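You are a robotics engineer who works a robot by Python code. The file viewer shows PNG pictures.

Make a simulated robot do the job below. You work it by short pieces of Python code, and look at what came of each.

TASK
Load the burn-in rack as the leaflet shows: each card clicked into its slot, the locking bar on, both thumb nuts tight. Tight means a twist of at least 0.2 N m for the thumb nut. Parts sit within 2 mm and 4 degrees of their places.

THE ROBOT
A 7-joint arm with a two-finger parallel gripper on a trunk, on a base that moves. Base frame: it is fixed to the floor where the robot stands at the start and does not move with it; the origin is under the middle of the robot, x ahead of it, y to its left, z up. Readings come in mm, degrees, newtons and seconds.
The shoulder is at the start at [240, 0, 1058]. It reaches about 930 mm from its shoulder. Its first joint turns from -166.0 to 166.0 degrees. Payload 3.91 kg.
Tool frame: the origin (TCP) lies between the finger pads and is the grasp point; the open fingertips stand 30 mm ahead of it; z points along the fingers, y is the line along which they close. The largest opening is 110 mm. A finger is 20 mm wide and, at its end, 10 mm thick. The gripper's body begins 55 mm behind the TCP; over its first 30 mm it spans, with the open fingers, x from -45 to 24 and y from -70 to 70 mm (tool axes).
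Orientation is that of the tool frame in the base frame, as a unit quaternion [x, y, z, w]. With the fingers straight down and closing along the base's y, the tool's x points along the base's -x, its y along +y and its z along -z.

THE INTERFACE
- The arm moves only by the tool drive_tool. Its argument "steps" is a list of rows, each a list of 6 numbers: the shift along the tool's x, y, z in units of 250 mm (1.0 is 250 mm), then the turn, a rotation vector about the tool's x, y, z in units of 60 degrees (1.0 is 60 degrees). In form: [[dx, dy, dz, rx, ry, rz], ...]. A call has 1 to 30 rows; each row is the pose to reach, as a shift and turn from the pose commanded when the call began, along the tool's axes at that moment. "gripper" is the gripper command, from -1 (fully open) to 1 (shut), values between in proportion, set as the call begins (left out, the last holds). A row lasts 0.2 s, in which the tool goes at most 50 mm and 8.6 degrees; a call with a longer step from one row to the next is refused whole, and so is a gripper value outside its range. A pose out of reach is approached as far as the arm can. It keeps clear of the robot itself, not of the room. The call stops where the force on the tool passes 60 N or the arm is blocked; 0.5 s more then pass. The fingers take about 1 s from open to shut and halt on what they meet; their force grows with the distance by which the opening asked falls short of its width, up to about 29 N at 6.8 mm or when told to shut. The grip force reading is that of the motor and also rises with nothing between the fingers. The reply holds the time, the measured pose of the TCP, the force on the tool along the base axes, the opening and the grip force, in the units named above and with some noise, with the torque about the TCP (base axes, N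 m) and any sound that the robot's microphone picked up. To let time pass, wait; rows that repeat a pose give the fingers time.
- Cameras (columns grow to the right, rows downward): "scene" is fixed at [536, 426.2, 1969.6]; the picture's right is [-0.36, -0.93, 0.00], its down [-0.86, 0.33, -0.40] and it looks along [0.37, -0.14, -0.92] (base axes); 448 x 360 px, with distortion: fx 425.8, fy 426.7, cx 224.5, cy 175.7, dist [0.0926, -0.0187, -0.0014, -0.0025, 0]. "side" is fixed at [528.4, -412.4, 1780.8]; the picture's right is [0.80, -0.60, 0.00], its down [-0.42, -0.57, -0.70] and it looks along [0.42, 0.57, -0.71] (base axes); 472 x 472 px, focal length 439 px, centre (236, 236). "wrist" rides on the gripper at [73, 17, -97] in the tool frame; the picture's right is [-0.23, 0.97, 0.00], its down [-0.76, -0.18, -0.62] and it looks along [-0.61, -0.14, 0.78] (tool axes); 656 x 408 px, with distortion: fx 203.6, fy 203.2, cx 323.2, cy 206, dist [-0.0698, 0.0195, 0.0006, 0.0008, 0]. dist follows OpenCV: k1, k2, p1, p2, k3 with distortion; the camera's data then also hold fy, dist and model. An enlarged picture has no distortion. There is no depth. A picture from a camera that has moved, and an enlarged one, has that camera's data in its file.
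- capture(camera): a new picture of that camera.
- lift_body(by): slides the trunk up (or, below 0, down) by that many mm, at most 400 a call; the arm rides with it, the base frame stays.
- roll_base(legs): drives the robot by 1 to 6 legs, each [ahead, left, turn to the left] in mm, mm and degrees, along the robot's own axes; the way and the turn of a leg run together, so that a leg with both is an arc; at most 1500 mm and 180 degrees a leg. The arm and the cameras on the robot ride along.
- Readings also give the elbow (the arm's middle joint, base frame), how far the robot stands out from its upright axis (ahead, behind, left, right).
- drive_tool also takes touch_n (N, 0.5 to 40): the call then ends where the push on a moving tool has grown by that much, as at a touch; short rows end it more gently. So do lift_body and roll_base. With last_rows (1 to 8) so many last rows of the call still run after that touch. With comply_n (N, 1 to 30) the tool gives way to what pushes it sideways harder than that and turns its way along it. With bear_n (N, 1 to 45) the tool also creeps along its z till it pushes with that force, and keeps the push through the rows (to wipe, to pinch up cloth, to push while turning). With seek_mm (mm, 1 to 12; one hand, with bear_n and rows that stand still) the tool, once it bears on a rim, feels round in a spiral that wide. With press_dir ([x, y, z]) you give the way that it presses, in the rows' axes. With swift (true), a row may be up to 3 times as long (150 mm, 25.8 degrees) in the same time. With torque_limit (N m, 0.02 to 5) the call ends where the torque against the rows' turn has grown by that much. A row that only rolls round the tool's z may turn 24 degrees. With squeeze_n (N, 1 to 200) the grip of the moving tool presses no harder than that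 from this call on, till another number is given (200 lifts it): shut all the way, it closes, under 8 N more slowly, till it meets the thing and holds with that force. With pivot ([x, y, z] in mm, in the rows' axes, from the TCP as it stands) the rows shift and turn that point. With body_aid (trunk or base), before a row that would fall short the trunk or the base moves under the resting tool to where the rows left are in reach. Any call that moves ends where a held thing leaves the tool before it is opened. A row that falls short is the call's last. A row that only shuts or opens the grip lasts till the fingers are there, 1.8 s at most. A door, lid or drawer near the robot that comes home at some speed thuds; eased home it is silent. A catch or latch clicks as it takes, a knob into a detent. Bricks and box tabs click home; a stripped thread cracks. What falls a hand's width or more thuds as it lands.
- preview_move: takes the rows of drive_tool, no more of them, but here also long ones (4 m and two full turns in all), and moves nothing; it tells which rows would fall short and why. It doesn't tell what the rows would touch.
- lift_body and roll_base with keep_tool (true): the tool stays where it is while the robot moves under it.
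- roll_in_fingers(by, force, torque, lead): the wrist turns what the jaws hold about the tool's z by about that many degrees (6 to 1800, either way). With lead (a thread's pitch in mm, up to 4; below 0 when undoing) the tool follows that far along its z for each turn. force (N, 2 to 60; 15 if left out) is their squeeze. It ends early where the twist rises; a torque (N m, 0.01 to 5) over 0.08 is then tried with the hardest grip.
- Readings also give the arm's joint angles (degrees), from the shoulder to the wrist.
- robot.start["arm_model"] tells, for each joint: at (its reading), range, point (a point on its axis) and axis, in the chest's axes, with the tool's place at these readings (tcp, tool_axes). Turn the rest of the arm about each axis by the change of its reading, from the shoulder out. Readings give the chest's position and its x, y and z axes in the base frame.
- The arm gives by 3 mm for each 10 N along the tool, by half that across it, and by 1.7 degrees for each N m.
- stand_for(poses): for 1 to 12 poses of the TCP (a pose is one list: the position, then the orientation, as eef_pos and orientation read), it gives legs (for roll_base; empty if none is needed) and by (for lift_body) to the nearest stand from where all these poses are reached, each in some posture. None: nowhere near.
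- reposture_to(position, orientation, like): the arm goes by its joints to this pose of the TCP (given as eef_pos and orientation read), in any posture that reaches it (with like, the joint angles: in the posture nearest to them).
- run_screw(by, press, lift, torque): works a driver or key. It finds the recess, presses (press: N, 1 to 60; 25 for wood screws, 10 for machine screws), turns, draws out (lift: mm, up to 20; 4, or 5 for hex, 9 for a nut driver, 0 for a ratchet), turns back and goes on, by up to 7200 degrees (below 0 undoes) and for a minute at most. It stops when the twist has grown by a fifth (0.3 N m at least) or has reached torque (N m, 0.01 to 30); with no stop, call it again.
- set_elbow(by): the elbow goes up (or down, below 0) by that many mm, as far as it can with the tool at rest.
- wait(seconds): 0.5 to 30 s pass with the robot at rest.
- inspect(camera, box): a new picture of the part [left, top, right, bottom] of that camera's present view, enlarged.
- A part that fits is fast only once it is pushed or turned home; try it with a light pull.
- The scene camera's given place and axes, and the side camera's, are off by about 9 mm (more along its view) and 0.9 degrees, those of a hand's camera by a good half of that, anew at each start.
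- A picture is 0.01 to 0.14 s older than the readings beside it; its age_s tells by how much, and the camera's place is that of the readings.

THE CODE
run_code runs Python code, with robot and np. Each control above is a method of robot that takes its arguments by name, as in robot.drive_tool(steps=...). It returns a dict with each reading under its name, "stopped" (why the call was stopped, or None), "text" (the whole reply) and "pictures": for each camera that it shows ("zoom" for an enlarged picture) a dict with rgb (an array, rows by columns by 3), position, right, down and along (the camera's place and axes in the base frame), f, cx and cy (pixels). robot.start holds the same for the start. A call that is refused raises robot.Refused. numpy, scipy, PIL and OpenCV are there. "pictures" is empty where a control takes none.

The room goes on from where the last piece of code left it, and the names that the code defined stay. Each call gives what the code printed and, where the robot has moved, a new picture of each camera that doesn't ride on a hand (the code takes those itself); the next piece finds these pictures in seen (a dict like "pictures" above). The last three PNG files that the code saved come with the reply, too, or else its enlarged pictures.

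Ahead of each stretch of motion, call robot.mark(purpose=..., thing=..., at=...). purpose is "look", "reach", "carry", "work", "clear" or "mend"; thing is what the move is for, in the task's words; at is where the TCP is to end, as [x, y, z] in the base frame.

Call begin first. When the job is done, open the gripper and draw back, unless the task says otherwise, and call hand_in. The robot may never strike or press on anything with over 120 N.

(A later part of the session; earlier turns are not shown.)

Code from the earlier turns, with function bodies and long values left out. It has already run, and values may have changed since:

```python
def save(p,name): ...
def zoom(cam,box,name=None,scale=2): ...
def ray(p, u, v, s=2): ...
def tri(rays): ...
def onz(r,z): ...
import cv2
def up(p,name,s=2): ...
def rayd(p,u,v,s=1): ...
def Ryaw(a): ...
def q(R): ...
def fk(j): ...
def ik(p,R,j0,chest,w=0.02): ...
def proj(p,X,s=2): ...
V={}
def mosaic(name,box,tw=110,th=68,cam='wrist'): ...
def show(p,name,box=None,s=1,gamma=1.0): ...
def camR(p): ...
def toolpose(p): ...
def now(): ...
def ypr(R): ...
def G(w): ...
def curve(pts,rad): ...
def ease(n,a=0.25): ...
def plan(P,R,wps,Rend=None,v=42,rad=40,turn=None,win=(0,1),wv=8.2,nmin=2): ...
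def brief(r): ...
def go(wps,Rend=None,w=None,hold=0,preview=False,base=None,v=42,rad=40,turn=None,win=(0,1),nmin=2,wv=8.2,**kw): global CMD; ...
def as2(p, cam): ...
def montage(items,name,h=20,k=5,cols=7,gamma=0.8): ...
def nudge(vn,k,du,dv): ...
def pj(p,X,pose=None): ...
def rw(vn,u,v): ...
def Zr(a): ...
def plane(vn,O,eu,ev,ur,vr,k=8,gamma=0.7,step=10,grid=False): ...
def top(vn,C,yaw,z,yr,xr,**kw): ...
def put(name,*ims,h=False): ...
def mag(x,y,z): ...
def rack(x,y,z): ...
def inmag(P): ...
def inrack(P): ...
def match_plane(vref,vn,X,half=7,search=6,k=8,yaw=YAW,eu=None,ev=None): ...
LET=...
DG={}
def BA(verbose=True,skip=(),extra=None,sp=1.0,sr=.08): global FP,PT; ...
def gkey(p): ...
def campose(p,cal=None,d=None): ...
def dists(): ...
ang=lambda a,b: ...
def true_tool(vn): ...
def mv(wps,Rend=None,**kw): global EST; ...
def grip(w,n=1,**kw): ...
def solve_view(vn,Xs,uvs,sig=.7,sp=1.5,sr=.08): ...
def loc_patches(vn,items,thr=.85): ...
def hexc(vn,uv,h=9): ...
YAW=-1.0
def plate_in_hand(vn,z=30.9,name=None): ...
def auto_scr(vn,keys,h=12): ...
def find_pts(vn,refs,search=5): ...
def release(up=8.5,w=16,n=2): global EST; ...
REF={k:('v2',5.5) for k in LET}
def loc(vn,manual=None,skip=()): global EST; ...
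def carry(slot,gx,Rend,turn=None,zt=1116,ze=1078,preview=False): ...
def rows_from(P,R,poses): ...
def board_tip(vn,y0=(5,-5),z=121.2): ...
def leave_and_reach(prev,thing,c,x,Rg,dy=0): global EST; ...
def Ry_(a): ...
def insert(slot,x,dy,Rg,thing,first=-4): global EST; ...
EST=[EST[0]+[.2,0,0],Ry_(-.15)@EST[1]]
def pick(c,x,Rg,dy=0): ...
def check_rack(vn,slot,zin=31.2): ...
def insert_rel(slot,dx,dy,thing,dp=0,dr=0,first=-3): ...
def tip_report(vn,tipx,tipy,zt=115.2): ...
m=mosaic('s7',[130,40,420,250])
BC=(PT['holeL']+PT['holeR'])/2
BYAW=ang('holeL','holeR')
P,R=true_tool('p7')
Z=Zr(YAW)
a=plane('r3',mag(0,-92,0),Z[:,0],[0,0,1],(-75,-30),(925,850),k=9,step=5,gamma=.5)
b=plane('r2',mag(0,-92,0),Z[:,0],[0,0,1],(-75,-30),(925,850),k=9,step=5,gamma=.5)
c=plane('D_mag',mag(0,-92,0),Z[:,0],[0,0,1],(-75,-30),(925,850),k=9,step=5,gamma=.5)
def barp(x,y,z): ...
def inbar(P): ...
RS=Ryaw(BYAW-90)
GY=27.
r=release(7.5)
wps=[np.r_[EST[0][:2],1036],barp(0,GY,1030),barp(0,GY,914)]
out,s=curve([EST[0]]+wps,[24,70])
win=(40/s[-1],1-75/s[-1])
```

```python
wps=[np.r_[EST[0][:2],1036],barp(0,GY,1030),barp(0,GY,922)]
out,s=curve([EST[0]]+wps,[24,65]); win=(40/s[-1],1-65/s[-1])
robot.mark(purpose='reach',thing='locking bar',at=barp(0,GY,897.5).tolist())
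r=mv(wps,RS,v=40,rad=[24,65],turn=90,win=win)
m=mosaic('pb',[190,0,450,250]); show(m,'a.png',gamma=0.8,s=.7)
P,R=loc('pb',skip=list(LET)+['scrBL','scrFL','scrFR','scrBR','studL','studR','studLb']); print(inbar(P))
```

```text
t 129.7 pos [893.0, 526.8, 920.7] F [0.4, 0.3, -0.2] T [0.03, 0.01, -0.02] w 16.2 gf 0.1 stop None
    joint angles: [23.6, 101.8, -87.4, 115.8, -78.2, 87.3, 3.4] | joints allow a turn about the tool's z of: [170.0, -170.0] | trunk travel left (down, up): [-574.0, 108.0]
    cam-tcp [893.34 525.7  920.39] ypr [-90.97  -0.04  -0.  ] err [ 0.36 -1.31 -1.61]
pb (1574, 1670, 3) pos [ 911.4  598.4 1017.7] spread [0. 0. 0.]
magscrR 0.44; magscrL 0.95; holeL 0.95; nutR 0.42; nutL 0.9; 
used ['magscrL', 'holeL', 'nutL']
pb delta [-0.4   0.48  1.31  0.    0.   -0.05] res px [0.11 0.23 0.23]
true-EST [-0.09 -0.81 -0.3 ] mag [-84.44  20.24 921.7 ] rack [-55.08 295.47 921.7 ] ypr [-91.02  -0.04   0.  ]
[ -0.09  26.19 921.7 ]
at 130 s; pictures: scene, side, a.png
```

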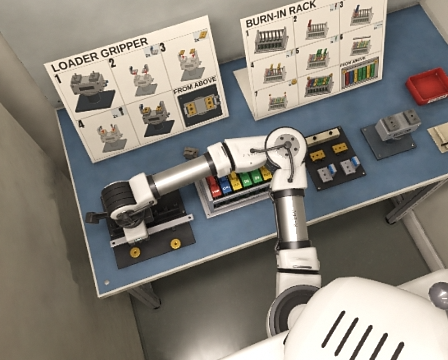

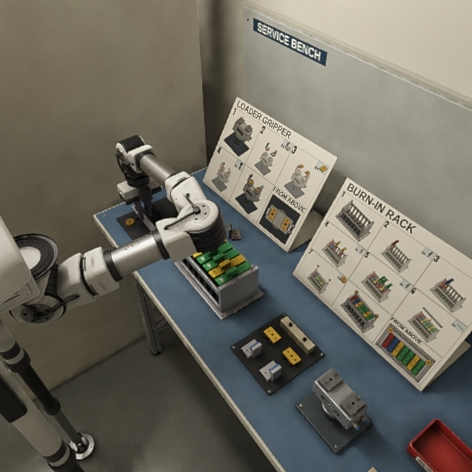

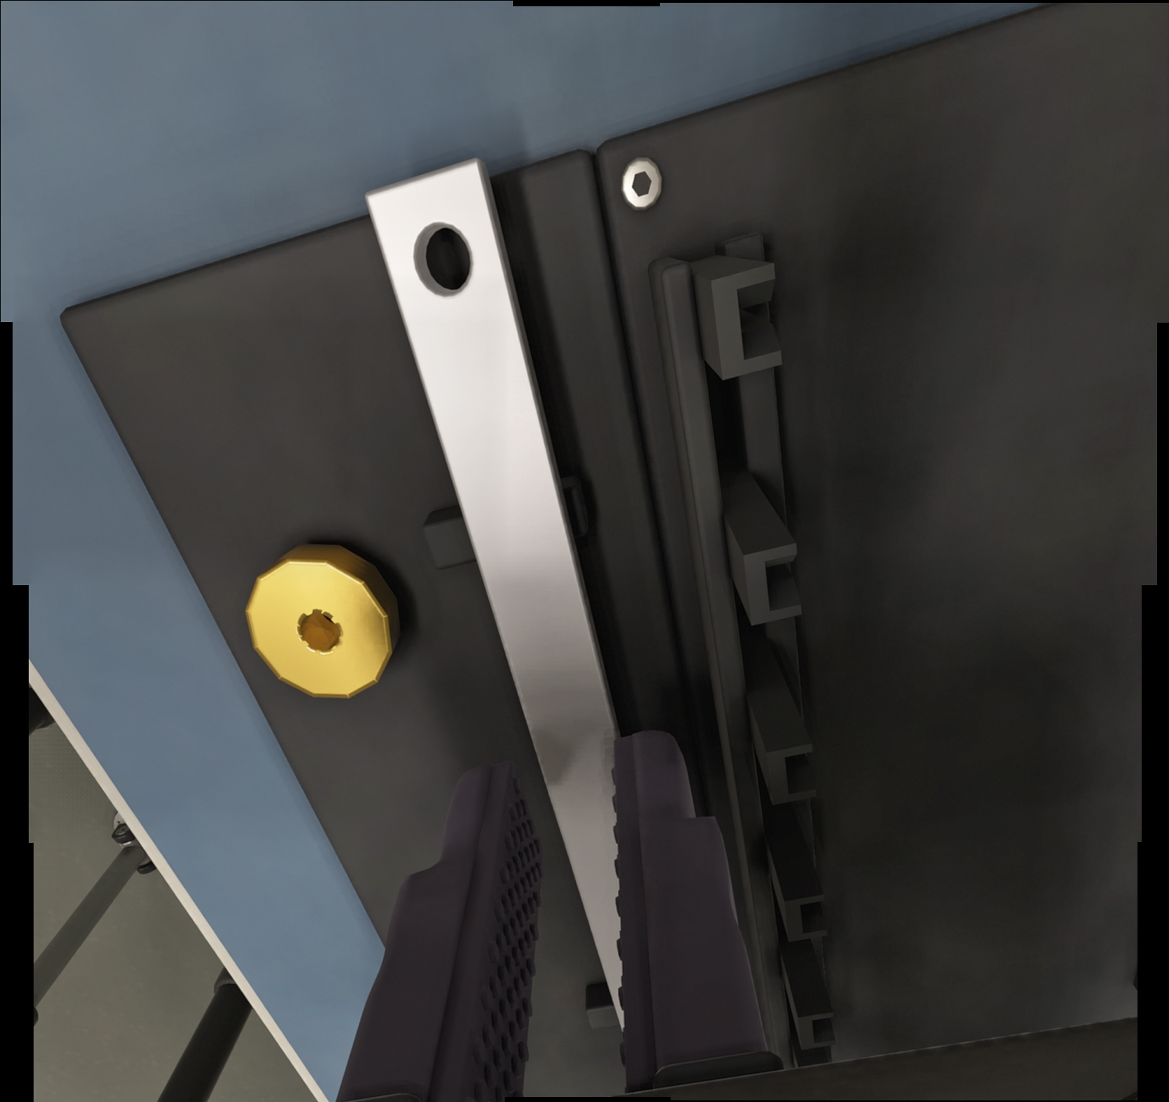

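```python
r=mv([barp(0,26.6,897.4)],RS,v=5,w=22.5,touch_n=5)
assert not r['stopped']
r=grip(0)
m=mosaic('gb',[215,0,420,250]); show(m,'a.png',gamma=0.8,s=.7)
E0=[EST[0].copy(),EST[1].copy()]
P,R=loc('gb',skip=list(LET)+['scrBL','scrFL','scrFR','scrBR','studL','studR','studLb','nutR','magscrR']); print(inbar(P))
zb=(R.T@(PT['holeL']-P)); print('holeL in tool',zb,'holeR',R.T@(PT['holeR']-P))
put('b.png',plane('gb',P+R@np.array([0,0,zb[2]]),R[:,1],R[:,0],(-20,20),(92,-60),k=7,step=5))
```

```text
t 131.5 pos [893.4, 527.0, 895.3] F [0.1, 0.5, -0.2] T [0.01, 0.01, 0.0] w 23.0 gf 0.0 stop None
    joint angles: [23.2, 100.2, -90.2, 116.2, -80.9, 85.4, 3.8] | joints allow a turn about the tool's z of: [170.0, -170.0] | trunk travel left (down, up): [-574.0, 108.0]
    cam-tcp [894.26 527.69 896.24] ypr [-90.95  -0.04  -0.12] err [ 1.29  1.09 -1.16]
t 132.3 pos [893.4, 527.1, 895.2] F [0.2, 0.2, -0.6] T [0.06, -0.01, 0.02] w 15.4 gf 28.7 stop None
    mean force: [-0.14, 0.13, 0.08] | joint angles: [23.2, 100.2, -90.2, 116.2, -80.9, 85.4, 3.8] | joints allow a turn about the tool's z of: [170.0, -170.0] | trunk travel left (down, up): [-574.0, 108.0]
gb (1568, 1324, 3) pos [912.4 600.6 993.3] spread [0. 0. 0.]
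magscrL 0.95; holeL 0.94; nutL 0.81; 
used ['magscrL', 'holeL', 'nutL']
gb delta [-1.28 -0.47  0.56  0.02 -0.02  0.04] res px [0.26 4.4  0.2 ]
true-EST [ 0.18  0.61 -0.71] mag [-84.18  21.26 896.69] rack [-54.81 296.49 896.69] ypr [-90.91  -0.06  -0.11]
[  0.18  27.21 896.69]
holeL in tool [75.84 -0.11 22.65] holeR [-130.17   -0.36   23.12]
at 132 s; pictures: scene, side, a.png, b.png
```

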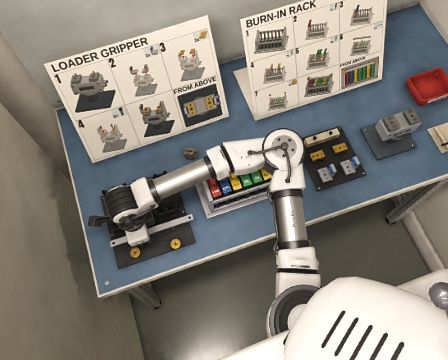

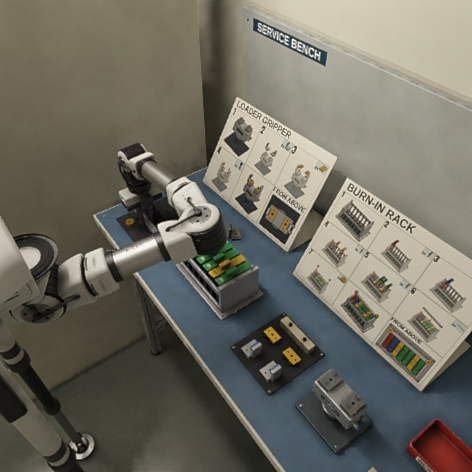

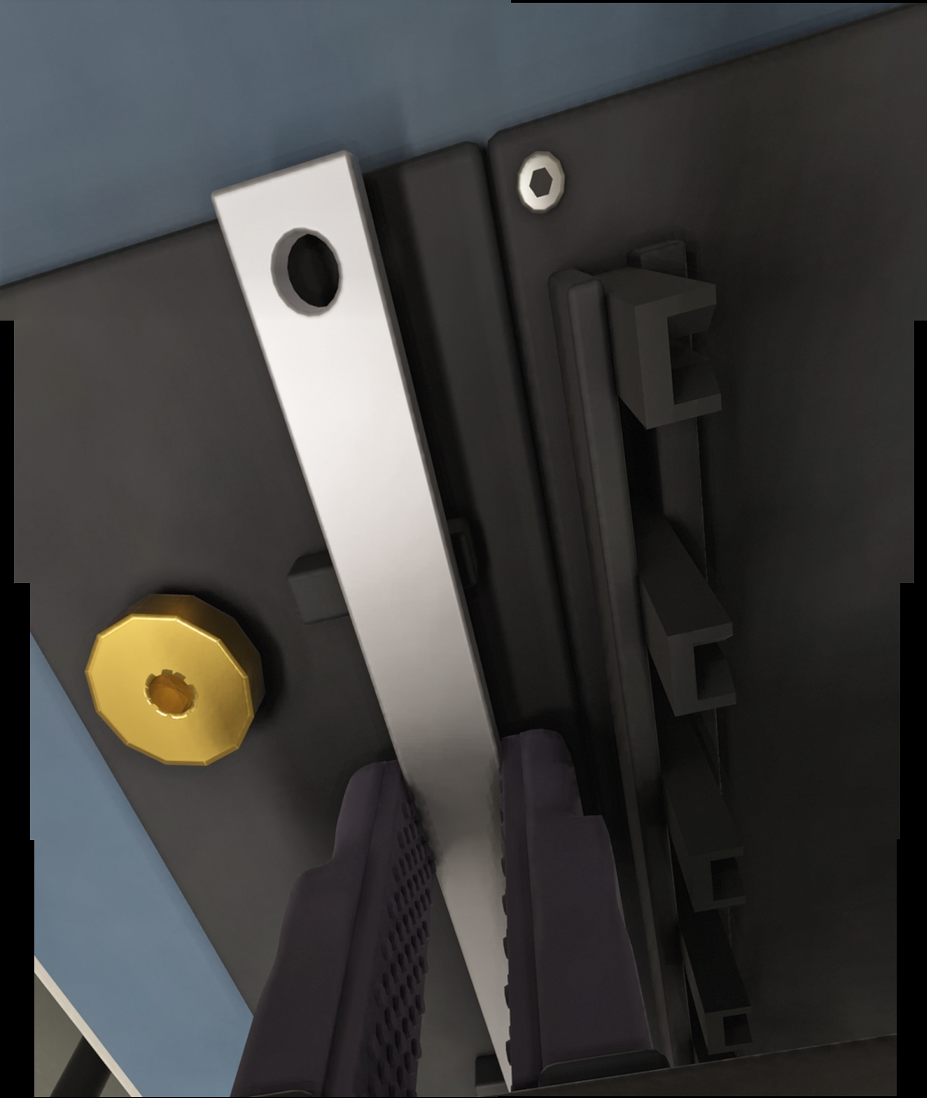

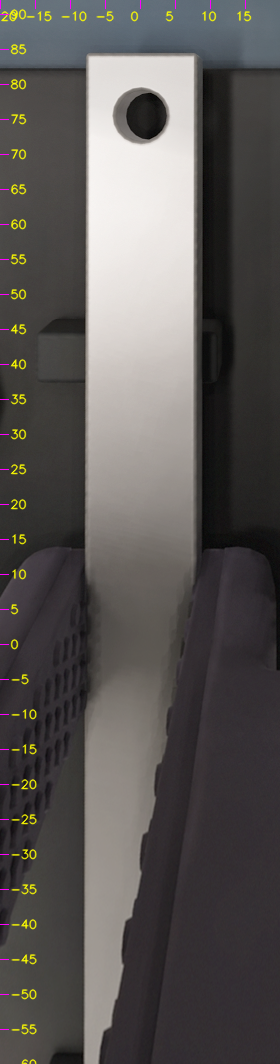

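```python
EST=[(P+E0[0])/2,E0[1]]
SL=PT['studL']; SR=PT['studR']; print(inrack(SL),inrack(SR))
RS2=Ryaw(-1.02-90)
T=np.r_[SL[:2],0]-RS2@np.array([75.6,.1,0]); T[2]=1009.5
robot.mark(purpose='carry',thing='locking bar',at=[T[0],T[1],986])
r=mv([np.r_[EST[0][:2],1045],np.r_[T[:2],1040],T],RS2,v=36,rad=[45,22])
E0=[EST[0].copy(),EST[1].copy()]
m=mosaic('rb',[190,0,450,250]); show(m,'a.png',gamma=0.8,s=.7)
```

```text
[ 39.7  103.22 972.5 ] [  39.49 -102.78  972.52]
t 136.2 pos [982.7, 258.1, 1009.1] F [-0.5, -0.2, -1.0] T [0.03, -0.03, -0.04] w 15.4 gf 29.4 stop None
    joint angles: [58.7, 101.8, -75.0, 109.6, -73.7, 99.9, -34.9] | joints allow a turn about the tool's z of: [210.0, -140.0] | trunk travel left (down, up): [-574.0, 108.0]
    cam-tcp [ 983.87  257.92 1010.28] ypr [-91.01   0.03  -0.05] err [1.03 1.19 0.78]
rb (1574, 1670, 3) pos [1002.1  330.7 1107.5] spread [0. 0. 0.]
at 136 s; pictures: scene, side, a.png
```

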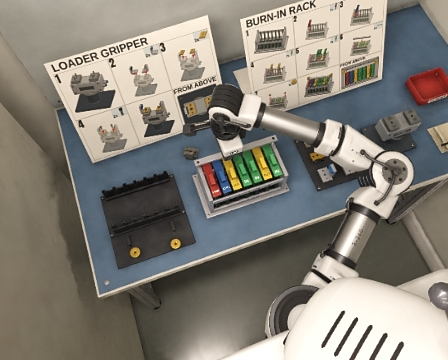

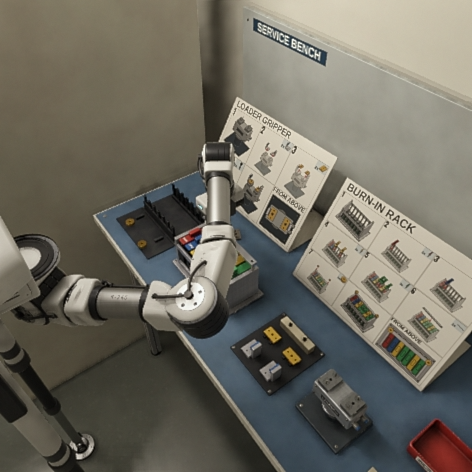

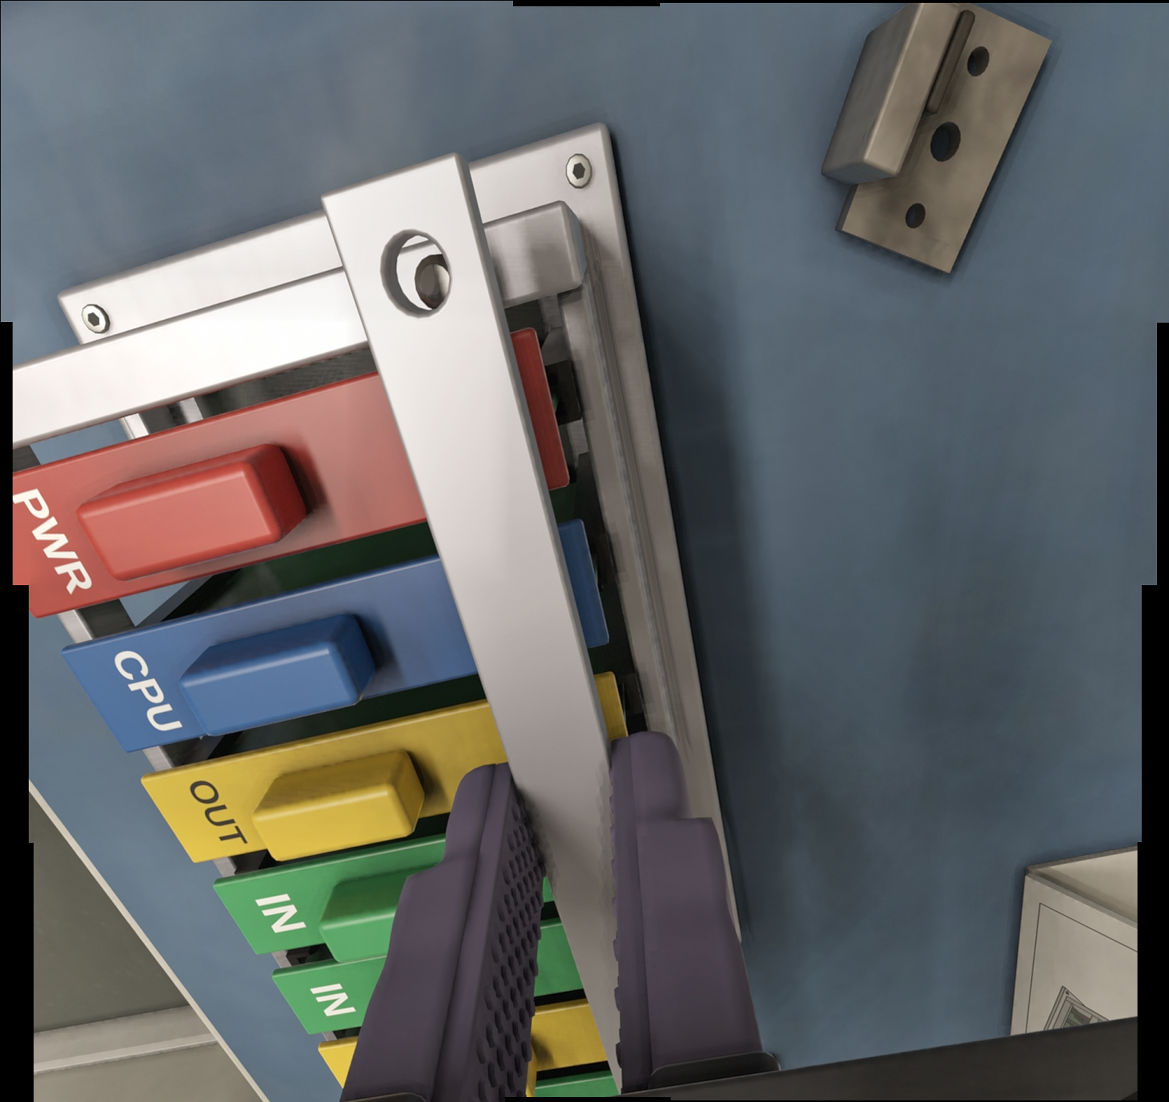

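```python
s=1/.7
REF.pop('holeL');REF.pop('holeR')
P,R=loc('rb',manual=dict(scrBL=hexc('rb',(579*s,171*s),14),scrFL=hexc('rb',(95*s,319*s),14)),skip=list(REF))
print('studL in tool',R.T@(SL-P),'studR',R.T@(SR-P))
a=plane('rb',P+R@np.array([0,0,22.7]),R[:,1],R[:,0],(-14,14),(88,62),k=20,step=2)[0]
b=plane('rb',P+R@np.array([0,0,(R.T@(SL-P))[2]]),R[:,1],R[:,0],(-14,14),(88,62),k=20,step=2)[0]
put('a.png',a,b,h=True)
def fixed_zoom(cam,X,half=20):
    p=dict(robot.capture(camera=cam)['pictures'][cam],cam=cam); uv=pj(p,X); u,v=int(uv[0]),int(uv[1])
    z=dict(robot.inspect(camera=cam,box=[u-half,v-half,u+half,v+half])['pictures']['zoom'],cam=cam); return z
ims=[]
for cam in ('scene','side'):
    z=fixed_zoom(cam,SR+[0,0,5],24); V['z'+cam]=z; a=z['rgb'].copy()
    for X,c in ((SR,(255,0,255)),(P+R@np.array([75.6-206,.1,22.7]),(0,255,0))): cv2.drawMarker(a,tuple(int(round(t)) for t in pj(z,X)),c,0,7,1)
    ims.append(cv2.resize(a,None,fx=700/a.shape[0],fy=700/a.shape[0],interpolation=cv2.INTER_CUBIC))
put('b.png',*ims,h=True)
```

```text
used ['scrBL', 'scrFL']
rb delta [-0.49  0.28 -1.09  0.   -0.    0.05] res px [0.23 0.22]
true-EST [ 0.59  1.46 -0.32] mag [  10.8  -246.15 1009.18] rack [  40.16   29.08 1009.18] ypr [-90.96   0.02  -0.05]
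studL in tool [74.17 -0.39 36.61] studR [-131.83   -0.76   36.78]
at 136 s; pictures: a.png, b.png
```

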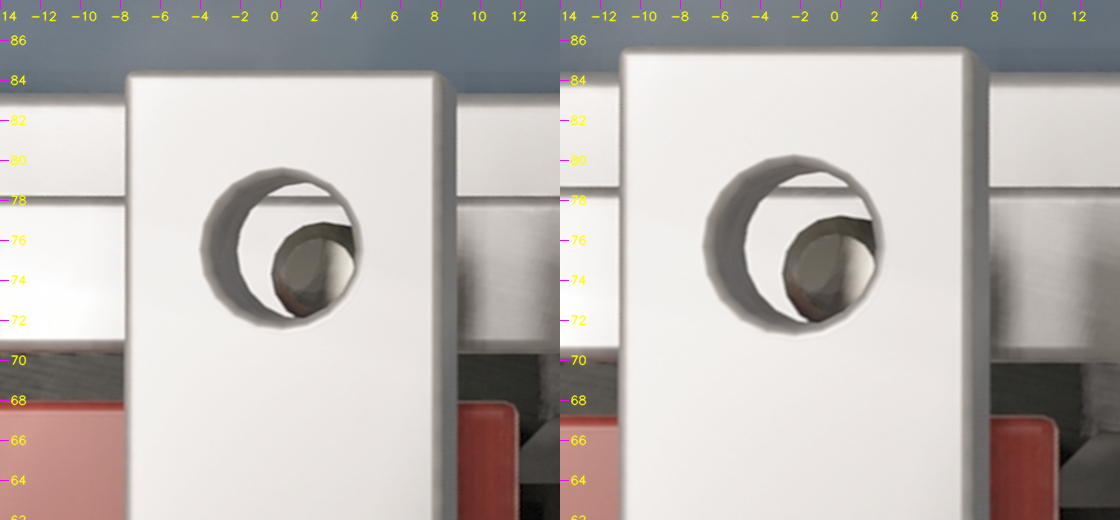

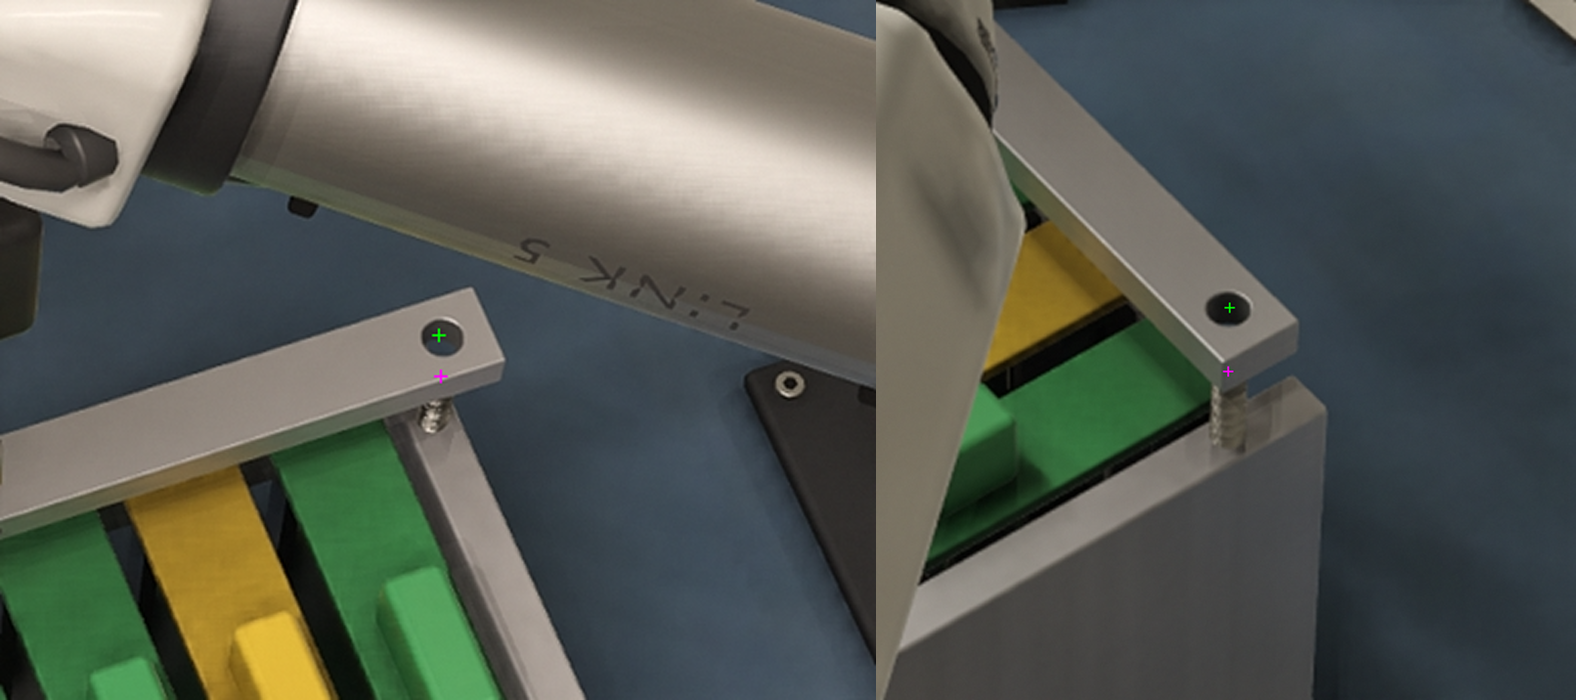

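```python
A=EST[0]+Zr(YAW)@np.array([-.5,-1.0,-2.5]); B=np.r_[A[:2],983]
r=mv([A,B],Zr(-.04)@EST[1],v=4,rad=1.5,touch_n=5,win=(0,.15))
m=mosaic('rb2',[190,0,450,250]); show(m,'a.png',gamma=0.8,s=.7)
ims=[]
for cam in ('scene','side'):
    a=fixed_zoom(cam,SR+[0,0,-5],24)['rgb']; ims.append(cv2.resize(a,None,fx=600/a.shape[0],fy=600/a.shape[0],interpolation=cv2.INTER_CUBIC))
put('b.png',*ims,h=True)
```

```text
t 138.7 pos [982.8, 256.9, 986.2] F [-0.1, 0.2, 0.6] T [-0.08, 0.02, -0.02] w 15.4 gf 28.9 stop stopped in row 9: the force on the tool changed by as much as was asked; the commanded pose now lies on the row's line, as far along as the tool got
    joint angles: [59.3, 100.1, -77.1, 111.2, -75.9, 98.2, -34.8] | joints allow a turn about the tool's z of: [210.0, -140.0] | trunk travel left (down, up): [-576.0, 107.0] | stopped in row 9: the force on the tool changed by as much as was asked; the commanded pose now lies on the row's line, as far along as the tool got
    cam-tcp [983.59 255.62 986.43] ypr [-90.96  -0.07  -0.04] err [ 0.65 -1.57  3.43]
    EST reset from readings
rb2 (1574, 1670, 3) pos [1001.6  328.4 1083.7] spread [0. 0. 0.]
at 139 s; pictures: scene, side, a.png, b.png
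```

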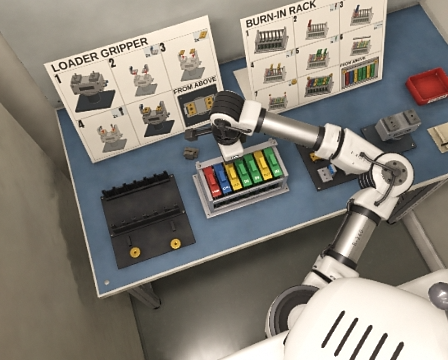

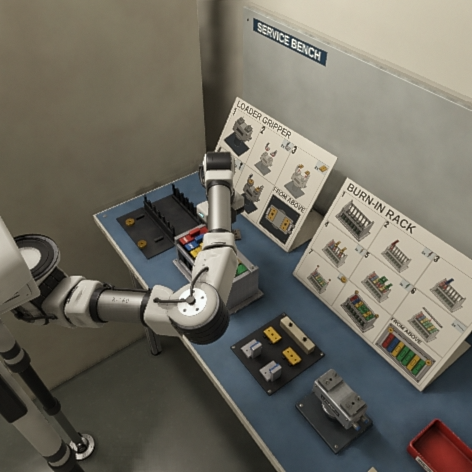

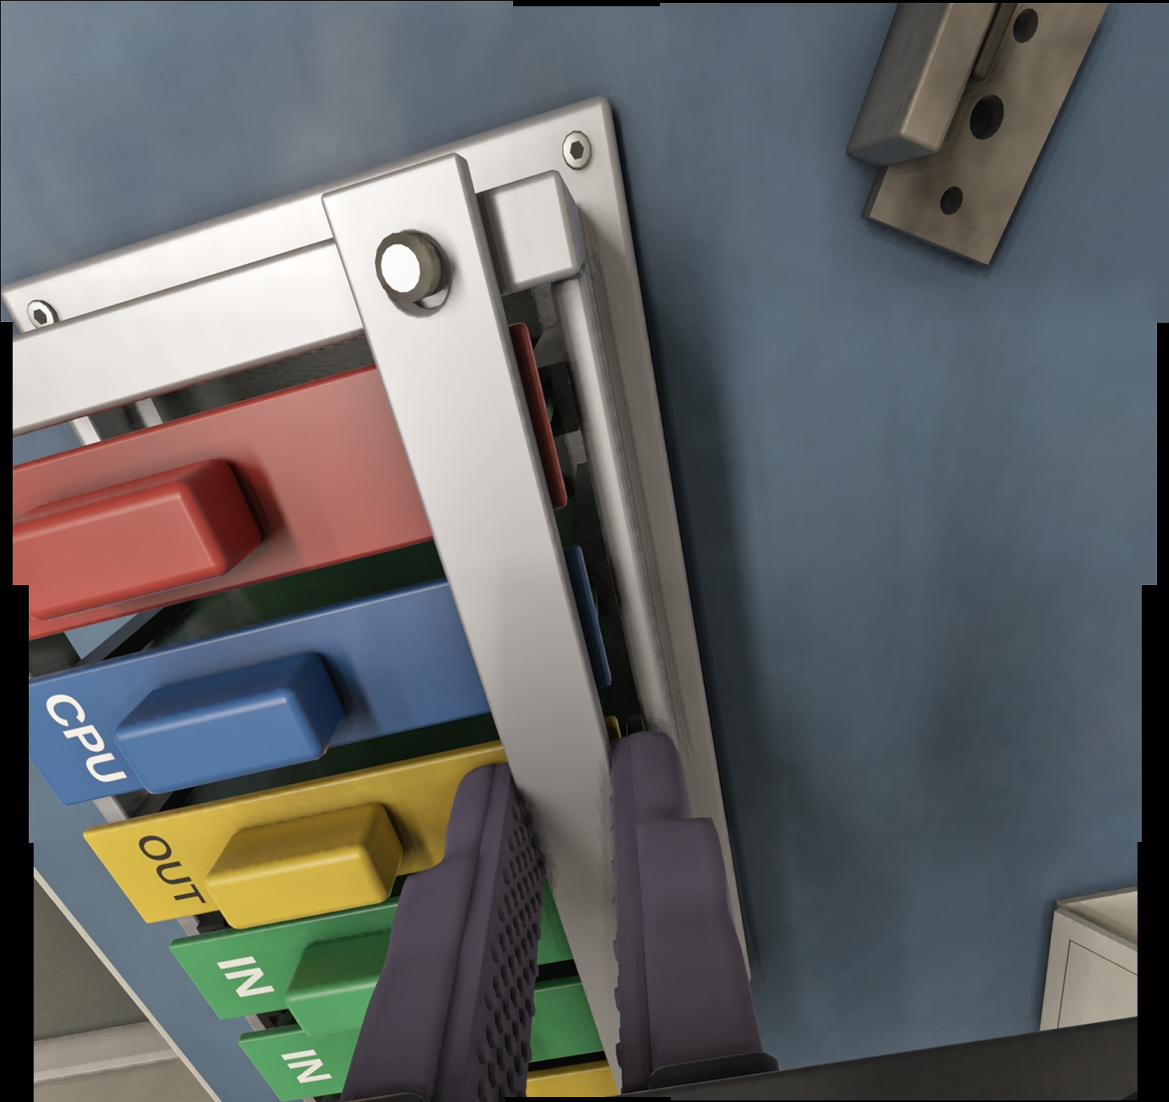

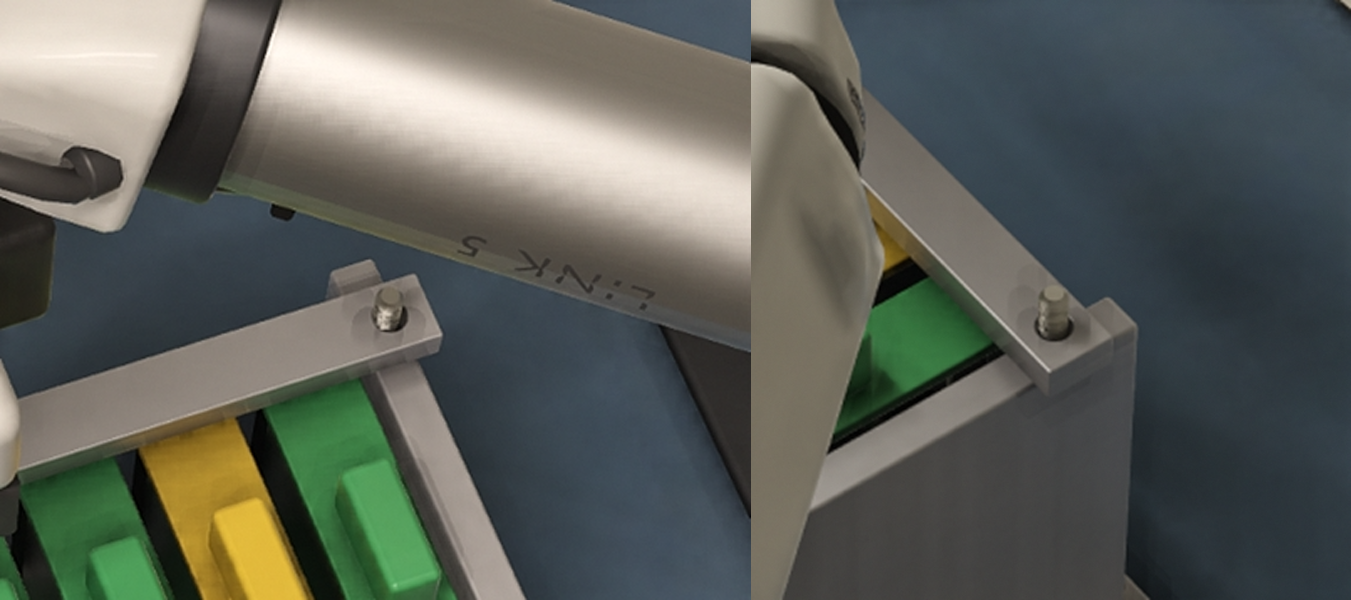

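```python
ex,ey,ez=np.eye(3)
a=plane('gb',PT['nutL'],ey,ex,(18,-18),(18,-18),k=16,step=2,gamma=.9); b=plane('v2',PT['nutR'],ey,ex,(18,-18),(18,-18),k=16,step=2,gamma=1.2)
put('a.png',a,b,h=True)
ims=[]
for vn,k in (('r7','nutR'),('s2','nutR'),('D_mag','nutR')):
    o=campose(V[vn])[0]; d=o-PT[k]; d[2]=0; d/=np.linalg.norm(d); e=np.cross(ez,d)
    ims.append(plane(vn,np.r_[PT[k][:2],0]+d*12.8,e,ez,(-18,18),(890,848),k=13,step=2,gamma=.6))
put('b.png',*ims,h=True)
a=plane('s3b',SL*[1,1,0],np.cross(ez,(campose(V['s3b'])[0]-SL)*[1,1,0]/np.linalg.norm((campose(V['s3b'])[0]-SL)[:2])),ez,(-10,10),(980,948),k=24,step=1,gamma=.9); put('c.png',a)
```

```text
at 139 s; pictures: a.png, b.png, c.png
```

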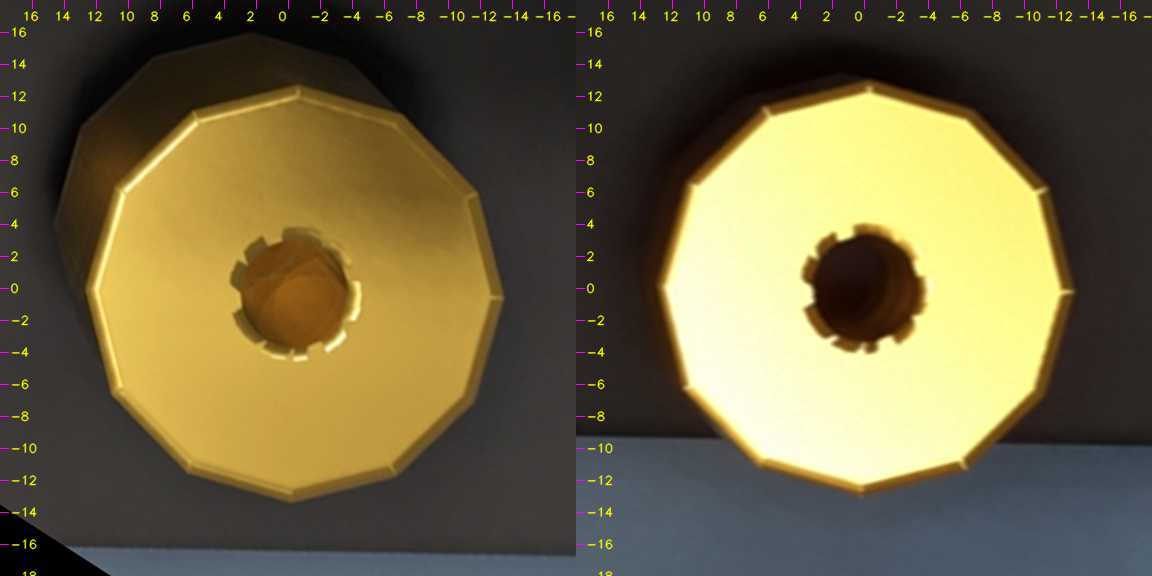

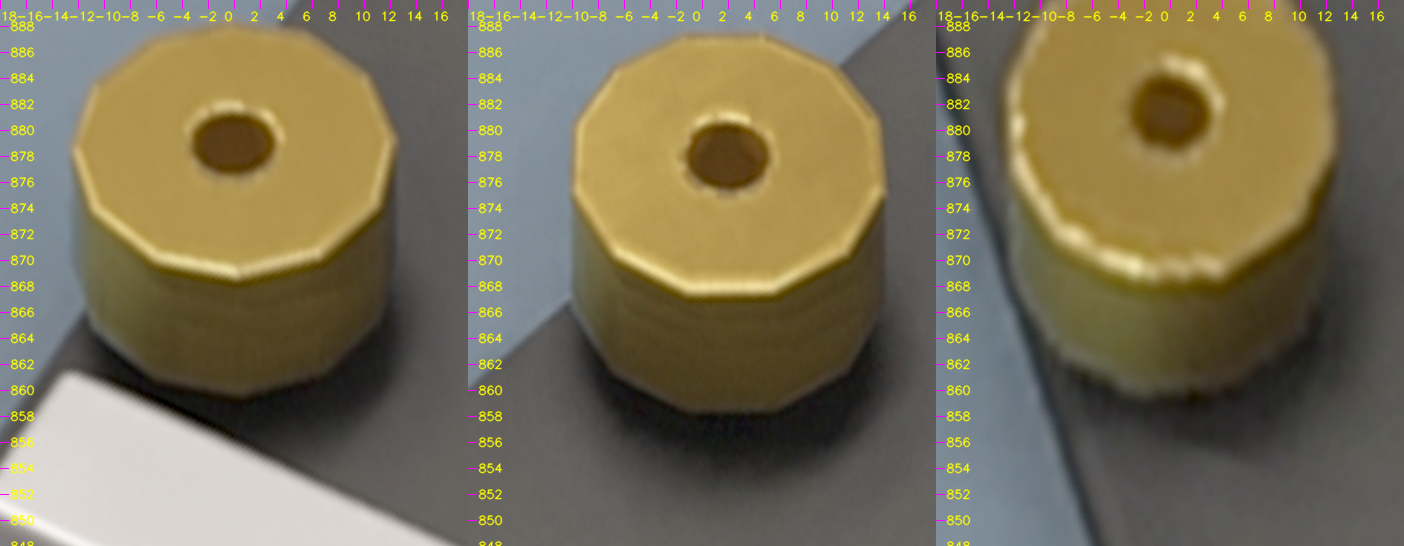

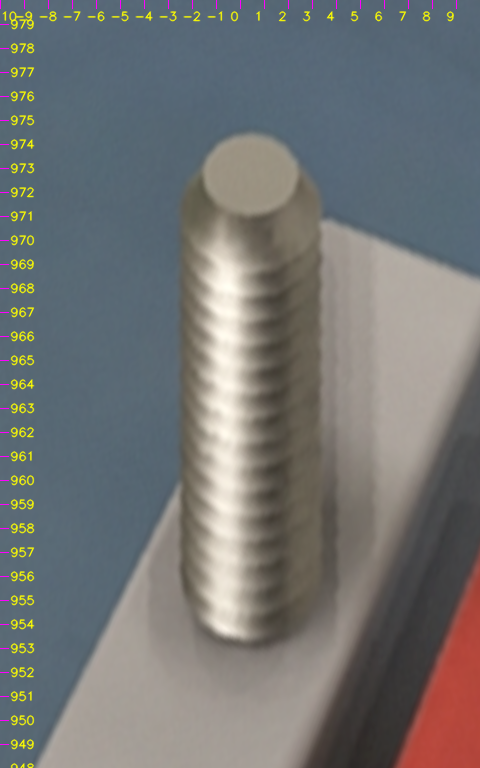

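```python
EST=[np.r_[A[:2],985.9],EST[1]]; EST[1]=RS2.copy()
robot.mark(purpose='clear',thing='locking bar',at=(EST[0]+[0,0,40]).tolist())
r=grip(33); assert r['gripper_width']>28
NR=PT['nutR']+[0,0,0]; NL=PT['nutL']+[-.3,-.4,0]; RN=Ryaw(-76); ZN=859.6+31.6
wps=[np.r_[EST[0][:2],1036],np.r_[NR[:2],1020],np.r_[NR[:2],912]]
mv(wps,RN,v=40,rad=[28,50],win=(.12,.8),preview=True)
robot.mark(purpose='reach',thing='thumb nut',at=[NR[0],NR[1],ZN])
r=mv(wps,RN,v=40,rad=[28,50],win=(.12,.8))
E0=[EST[0].copy(),EST[1].copy()]
m=mosaic('pn1',[200,0,450,250]); show(m,'a.png',gamma=0.8,s=.7)
```

```text
t 139.4 pos [982.8, 256.9, 986.2] F [-0.2, -0.3, 0.9] T [0.0, -0.03, 0.01] w 33.1 gf 0.0 stop None
    mean force: [0.15, 0.45, 0.26] | joint angles: [59.3, 100.1, -77.1, 111.2, -75.9, 98.2, -34.8] | joints allow a turn about the tool's z of: [210.0, -140.0] | trunk travel left (down, up): [-576.0, 107.0]
13 rows; every row is in reach
t 142.4 pos [835.5, 453.7, 911.4] F [-0.3, 0.3, -0.1] T [0.01, 0.01, -0.01] w 33.1 gf 0.0 stop None
    joint angles: [36.7, 103.0, -85.8, 132.4, -77.4, 84.4, -8.4] | joints allow a turn about the tool's z of: [180.0, -160.0] | trunk travel left (down, up): [-576.0, 107.0]
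    cam-tcp [837.1  453.18 909.98] ypr [-75.88   0.13  -0.06] err [-0.71 -0.45 -2.02]
pn1 (1572, 1608, 3) pos [ 835.9  528.2 1007.2] spread [0. 0. 0.]
at 142 s; pictures: scene, side, a.png
```

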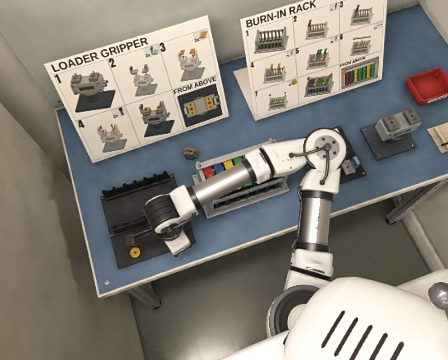

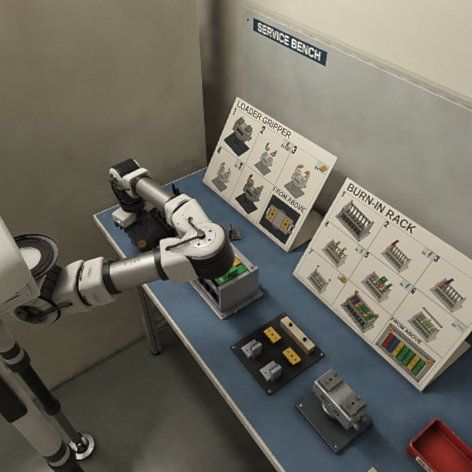

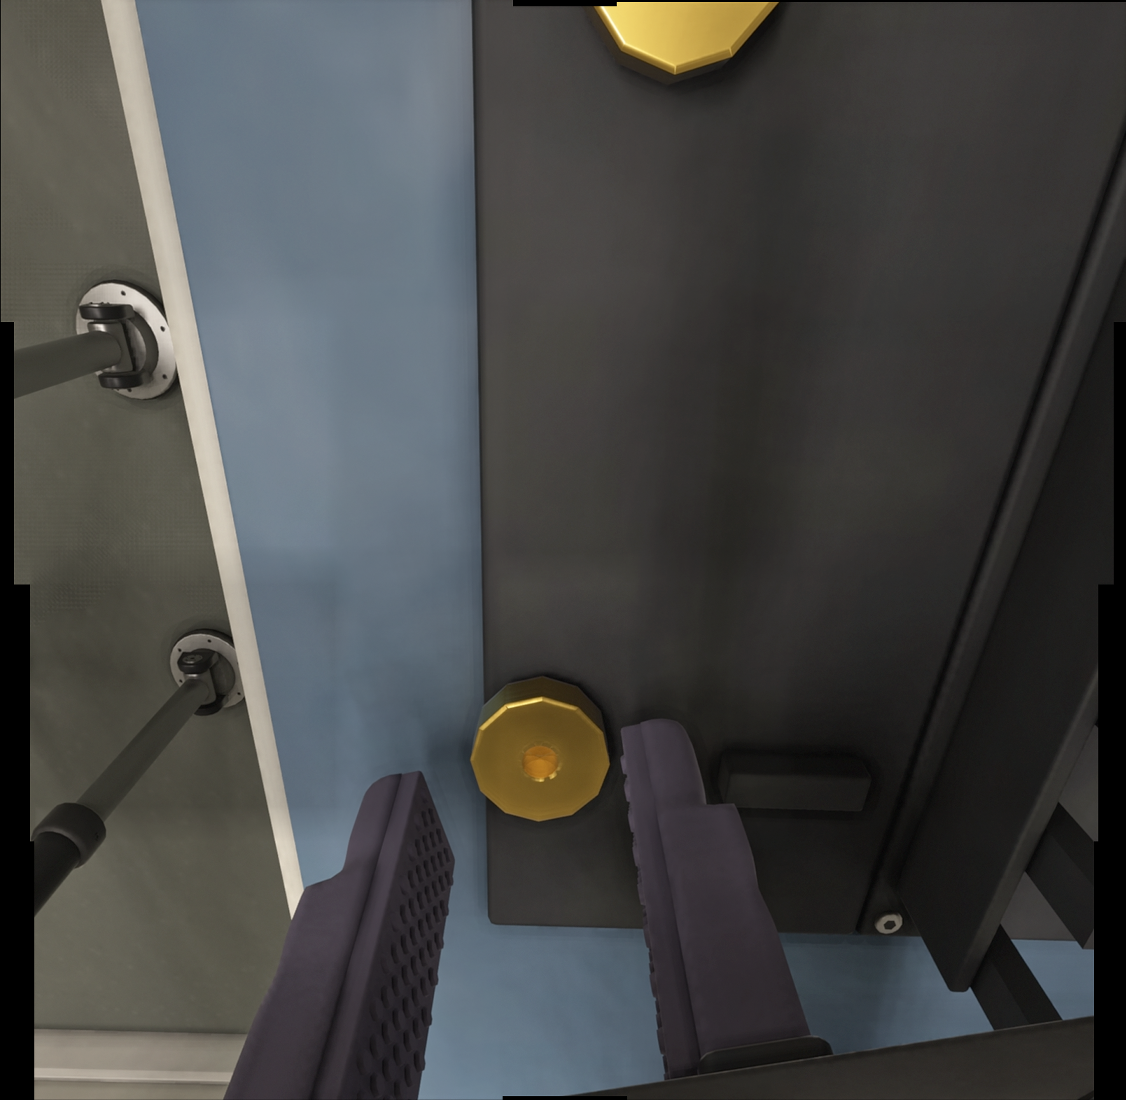

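```python
def fit_nut(vn,z,c0=(0,0),name='b.png'):
    P,R=true_tool(vn); k=16
    a,raw,us,vs=plane(vn,P+R@np.array([c0[0],c0[1],z]),R[:,1],R[:,0],(-20,20),(20,-20),k=k,step=2,gamma=.8)
    cv2.drawMarker(a,(320,320),(0,255,0),0,15,1)
    for i in range(12):
        t=np.radians(15+30*i); cv2.drawMarker(a,(int(round(320+12.4*k*np.cos(t))),int(round(320+12.4*k*np.sin(t)))),(0,255,0),0,7,1)
    put(name,a)
s=1/.7
P,R=loc('pn1',manual=dict(nutR=(540*s,762.5*s),magscrR=hexc('pn1',(889*s,923*s),12)),skip=list(REF))
print(R.T@(PT['nutR']-P)); c=R.T@(PT['nutR']-P)
fit_nut('pn1',c[2],c[:2])
```

```text
used ['nutR', 'magscrR']
pn1 delta [-0.22  0.12  1.1  -0.01 -0.01 -0.01] res px [0.36 0.11]
true-EST [-0.92 -0.36 -0.91] mag [-139.15  -53.63  911.09] rack [-109.79  221.59  911.09] ypr [-75.89   0.12  -0.07]
[ 0.13  1.08 42.41]
at 142 s; pictures: b.png
```

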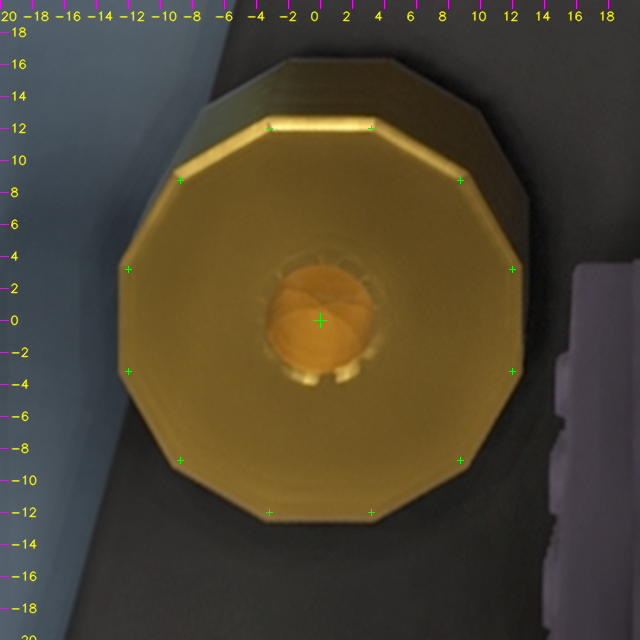

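```python
EST=[P*.7+E0[0]*.3,E0[1]]
r=mv([np.r_[PT['nutR'][:2],905],np.r_[PT['nutR'][:2],ZN]],RN,v=6,rad=3,touch_n=5)
assert not r['stopped']; E0=[EST[0].copy(),EST[1].copy()]
m=mosaic('gn1',[240,100,440,250]); show(m,'a.png',gamma=0.8,s=.8)
DG[gkey(m)]=np.r_[EST[0]-toolpose(m)[0],0,0,0]
fit_nut('gn1',ZN-868.67)
```

```text
t 143.8 pos [837.4, 453.0, 891.7] F [0.2, 0.2, 0.7] T [-0.02, 0.01, -0.03] w 33.1 gf 0.1 stop None
    joint angles: [36.4, 101.8, -88.8, 132.7, -80.3, 83.0, -8.1] | joints allow a turn about the tool's z of: [180.0, -160.0] | trunk travel left (down, up): [-576.0, 107.0]
    cam-tcp [837.53 453.   891.04] ypr [-75.94   0.18  -0.11] err [-0.28 -0.63 -0.16]
gn1 (919, 1223, 3) pos [836.5 528.1 988.2] spread [0. 0. 0.]
at 144 s; pictures: scene, side, a.png, b.png
```

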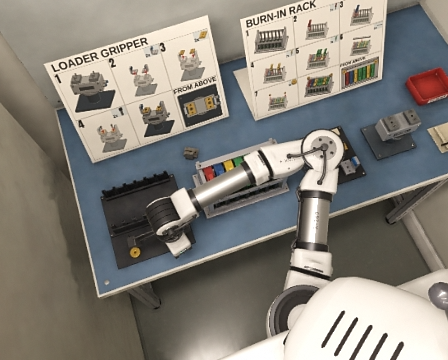

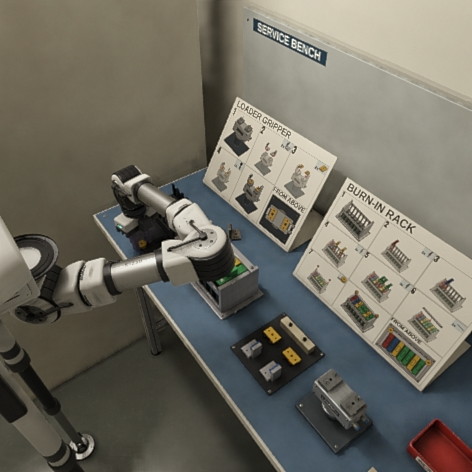

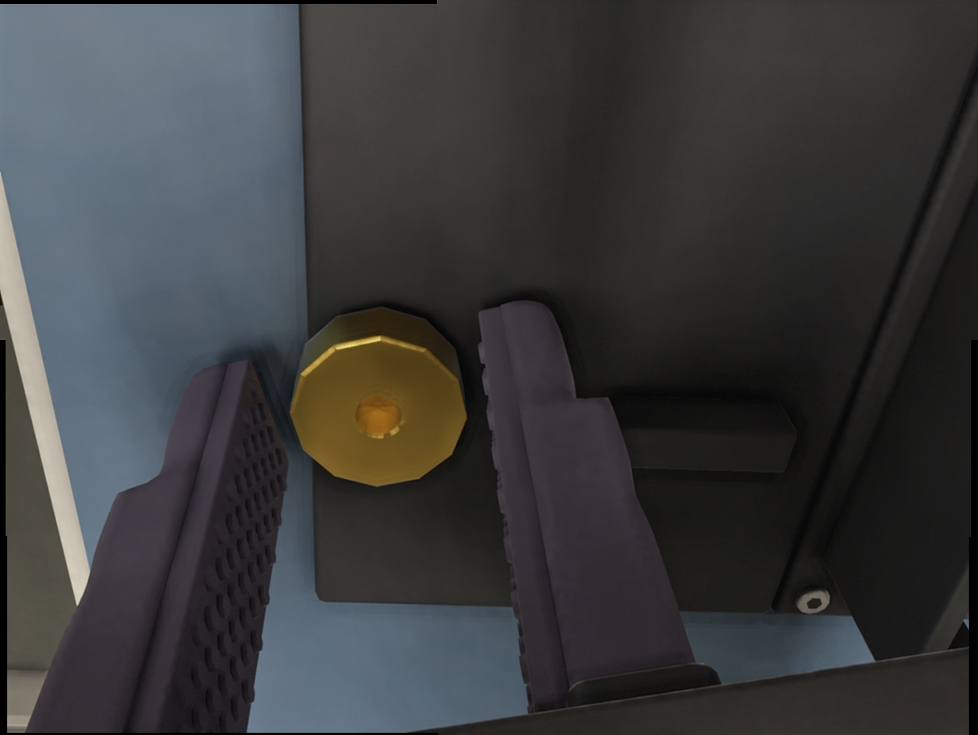

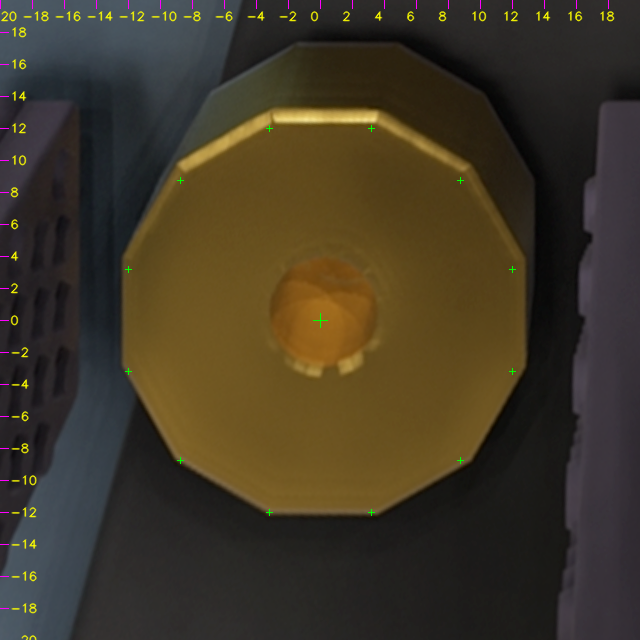

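```python
r=grip(0); assert 21<r['gripper_width']<26
T=np.r_[SL[:2],1010.]-RN@np.array([.45,0,0])
robot.mark(purpose='carry',thing='thumb nut',at=[T[0],T[1],1003])
r=mv([np.r_[EST[0][:2],1040],np.r_[T[:2],1036],T],RN,v=36,rad=[70,20])
E0=[EST[0].copy(),EST[1].copy()]
m=mosaic('rn1',[200,40,450,250]); show(m,'a.png',gamma=0.8,s=.8)
```

```text
t 144.6 pos [839.0, 452.9, 891.5] F [0.1, -0.3, 1.4] T [-0.01, -0.01, -0.01] w 23.5 gf 29.4 stop None
    mean force: [-0.11, 0.11, -0.09] | joint angles: [36.5, 101.8, -88.9, 132.6, -80.3, 83.0, -8.2] | joints allow a turn about the tool's z of: [180.0, -160.0] | trunk travel left (down, up): [-576.0, 107.0]
t 147.5 pos [985.3, 329.6, 1011.2] F [0.2, -0.3, 0.0] T [0.0, -0.01, -0.01] w 23.5 gf 28.6 stop None
    joint angles: [49.1, 102.7, -75.6, 108.5, -73.2, 99.4, -41.6] | joints allow a turn about the tool's z of: [220.0, -130.0] | trunk travel left (down, up): [-576.0, 107.0]
    cam-tcp [ 983.62  330.39 1011.92] ypr [-75.92   0.15  -0.17] err [-0.78 -1.49  1.92]
rn1 (1310, 1588, 3) pos [ 982.5  405.6 1109. ] spread [0. 0. 0.]
at 148 s; pictures: scene, side, a.png
```

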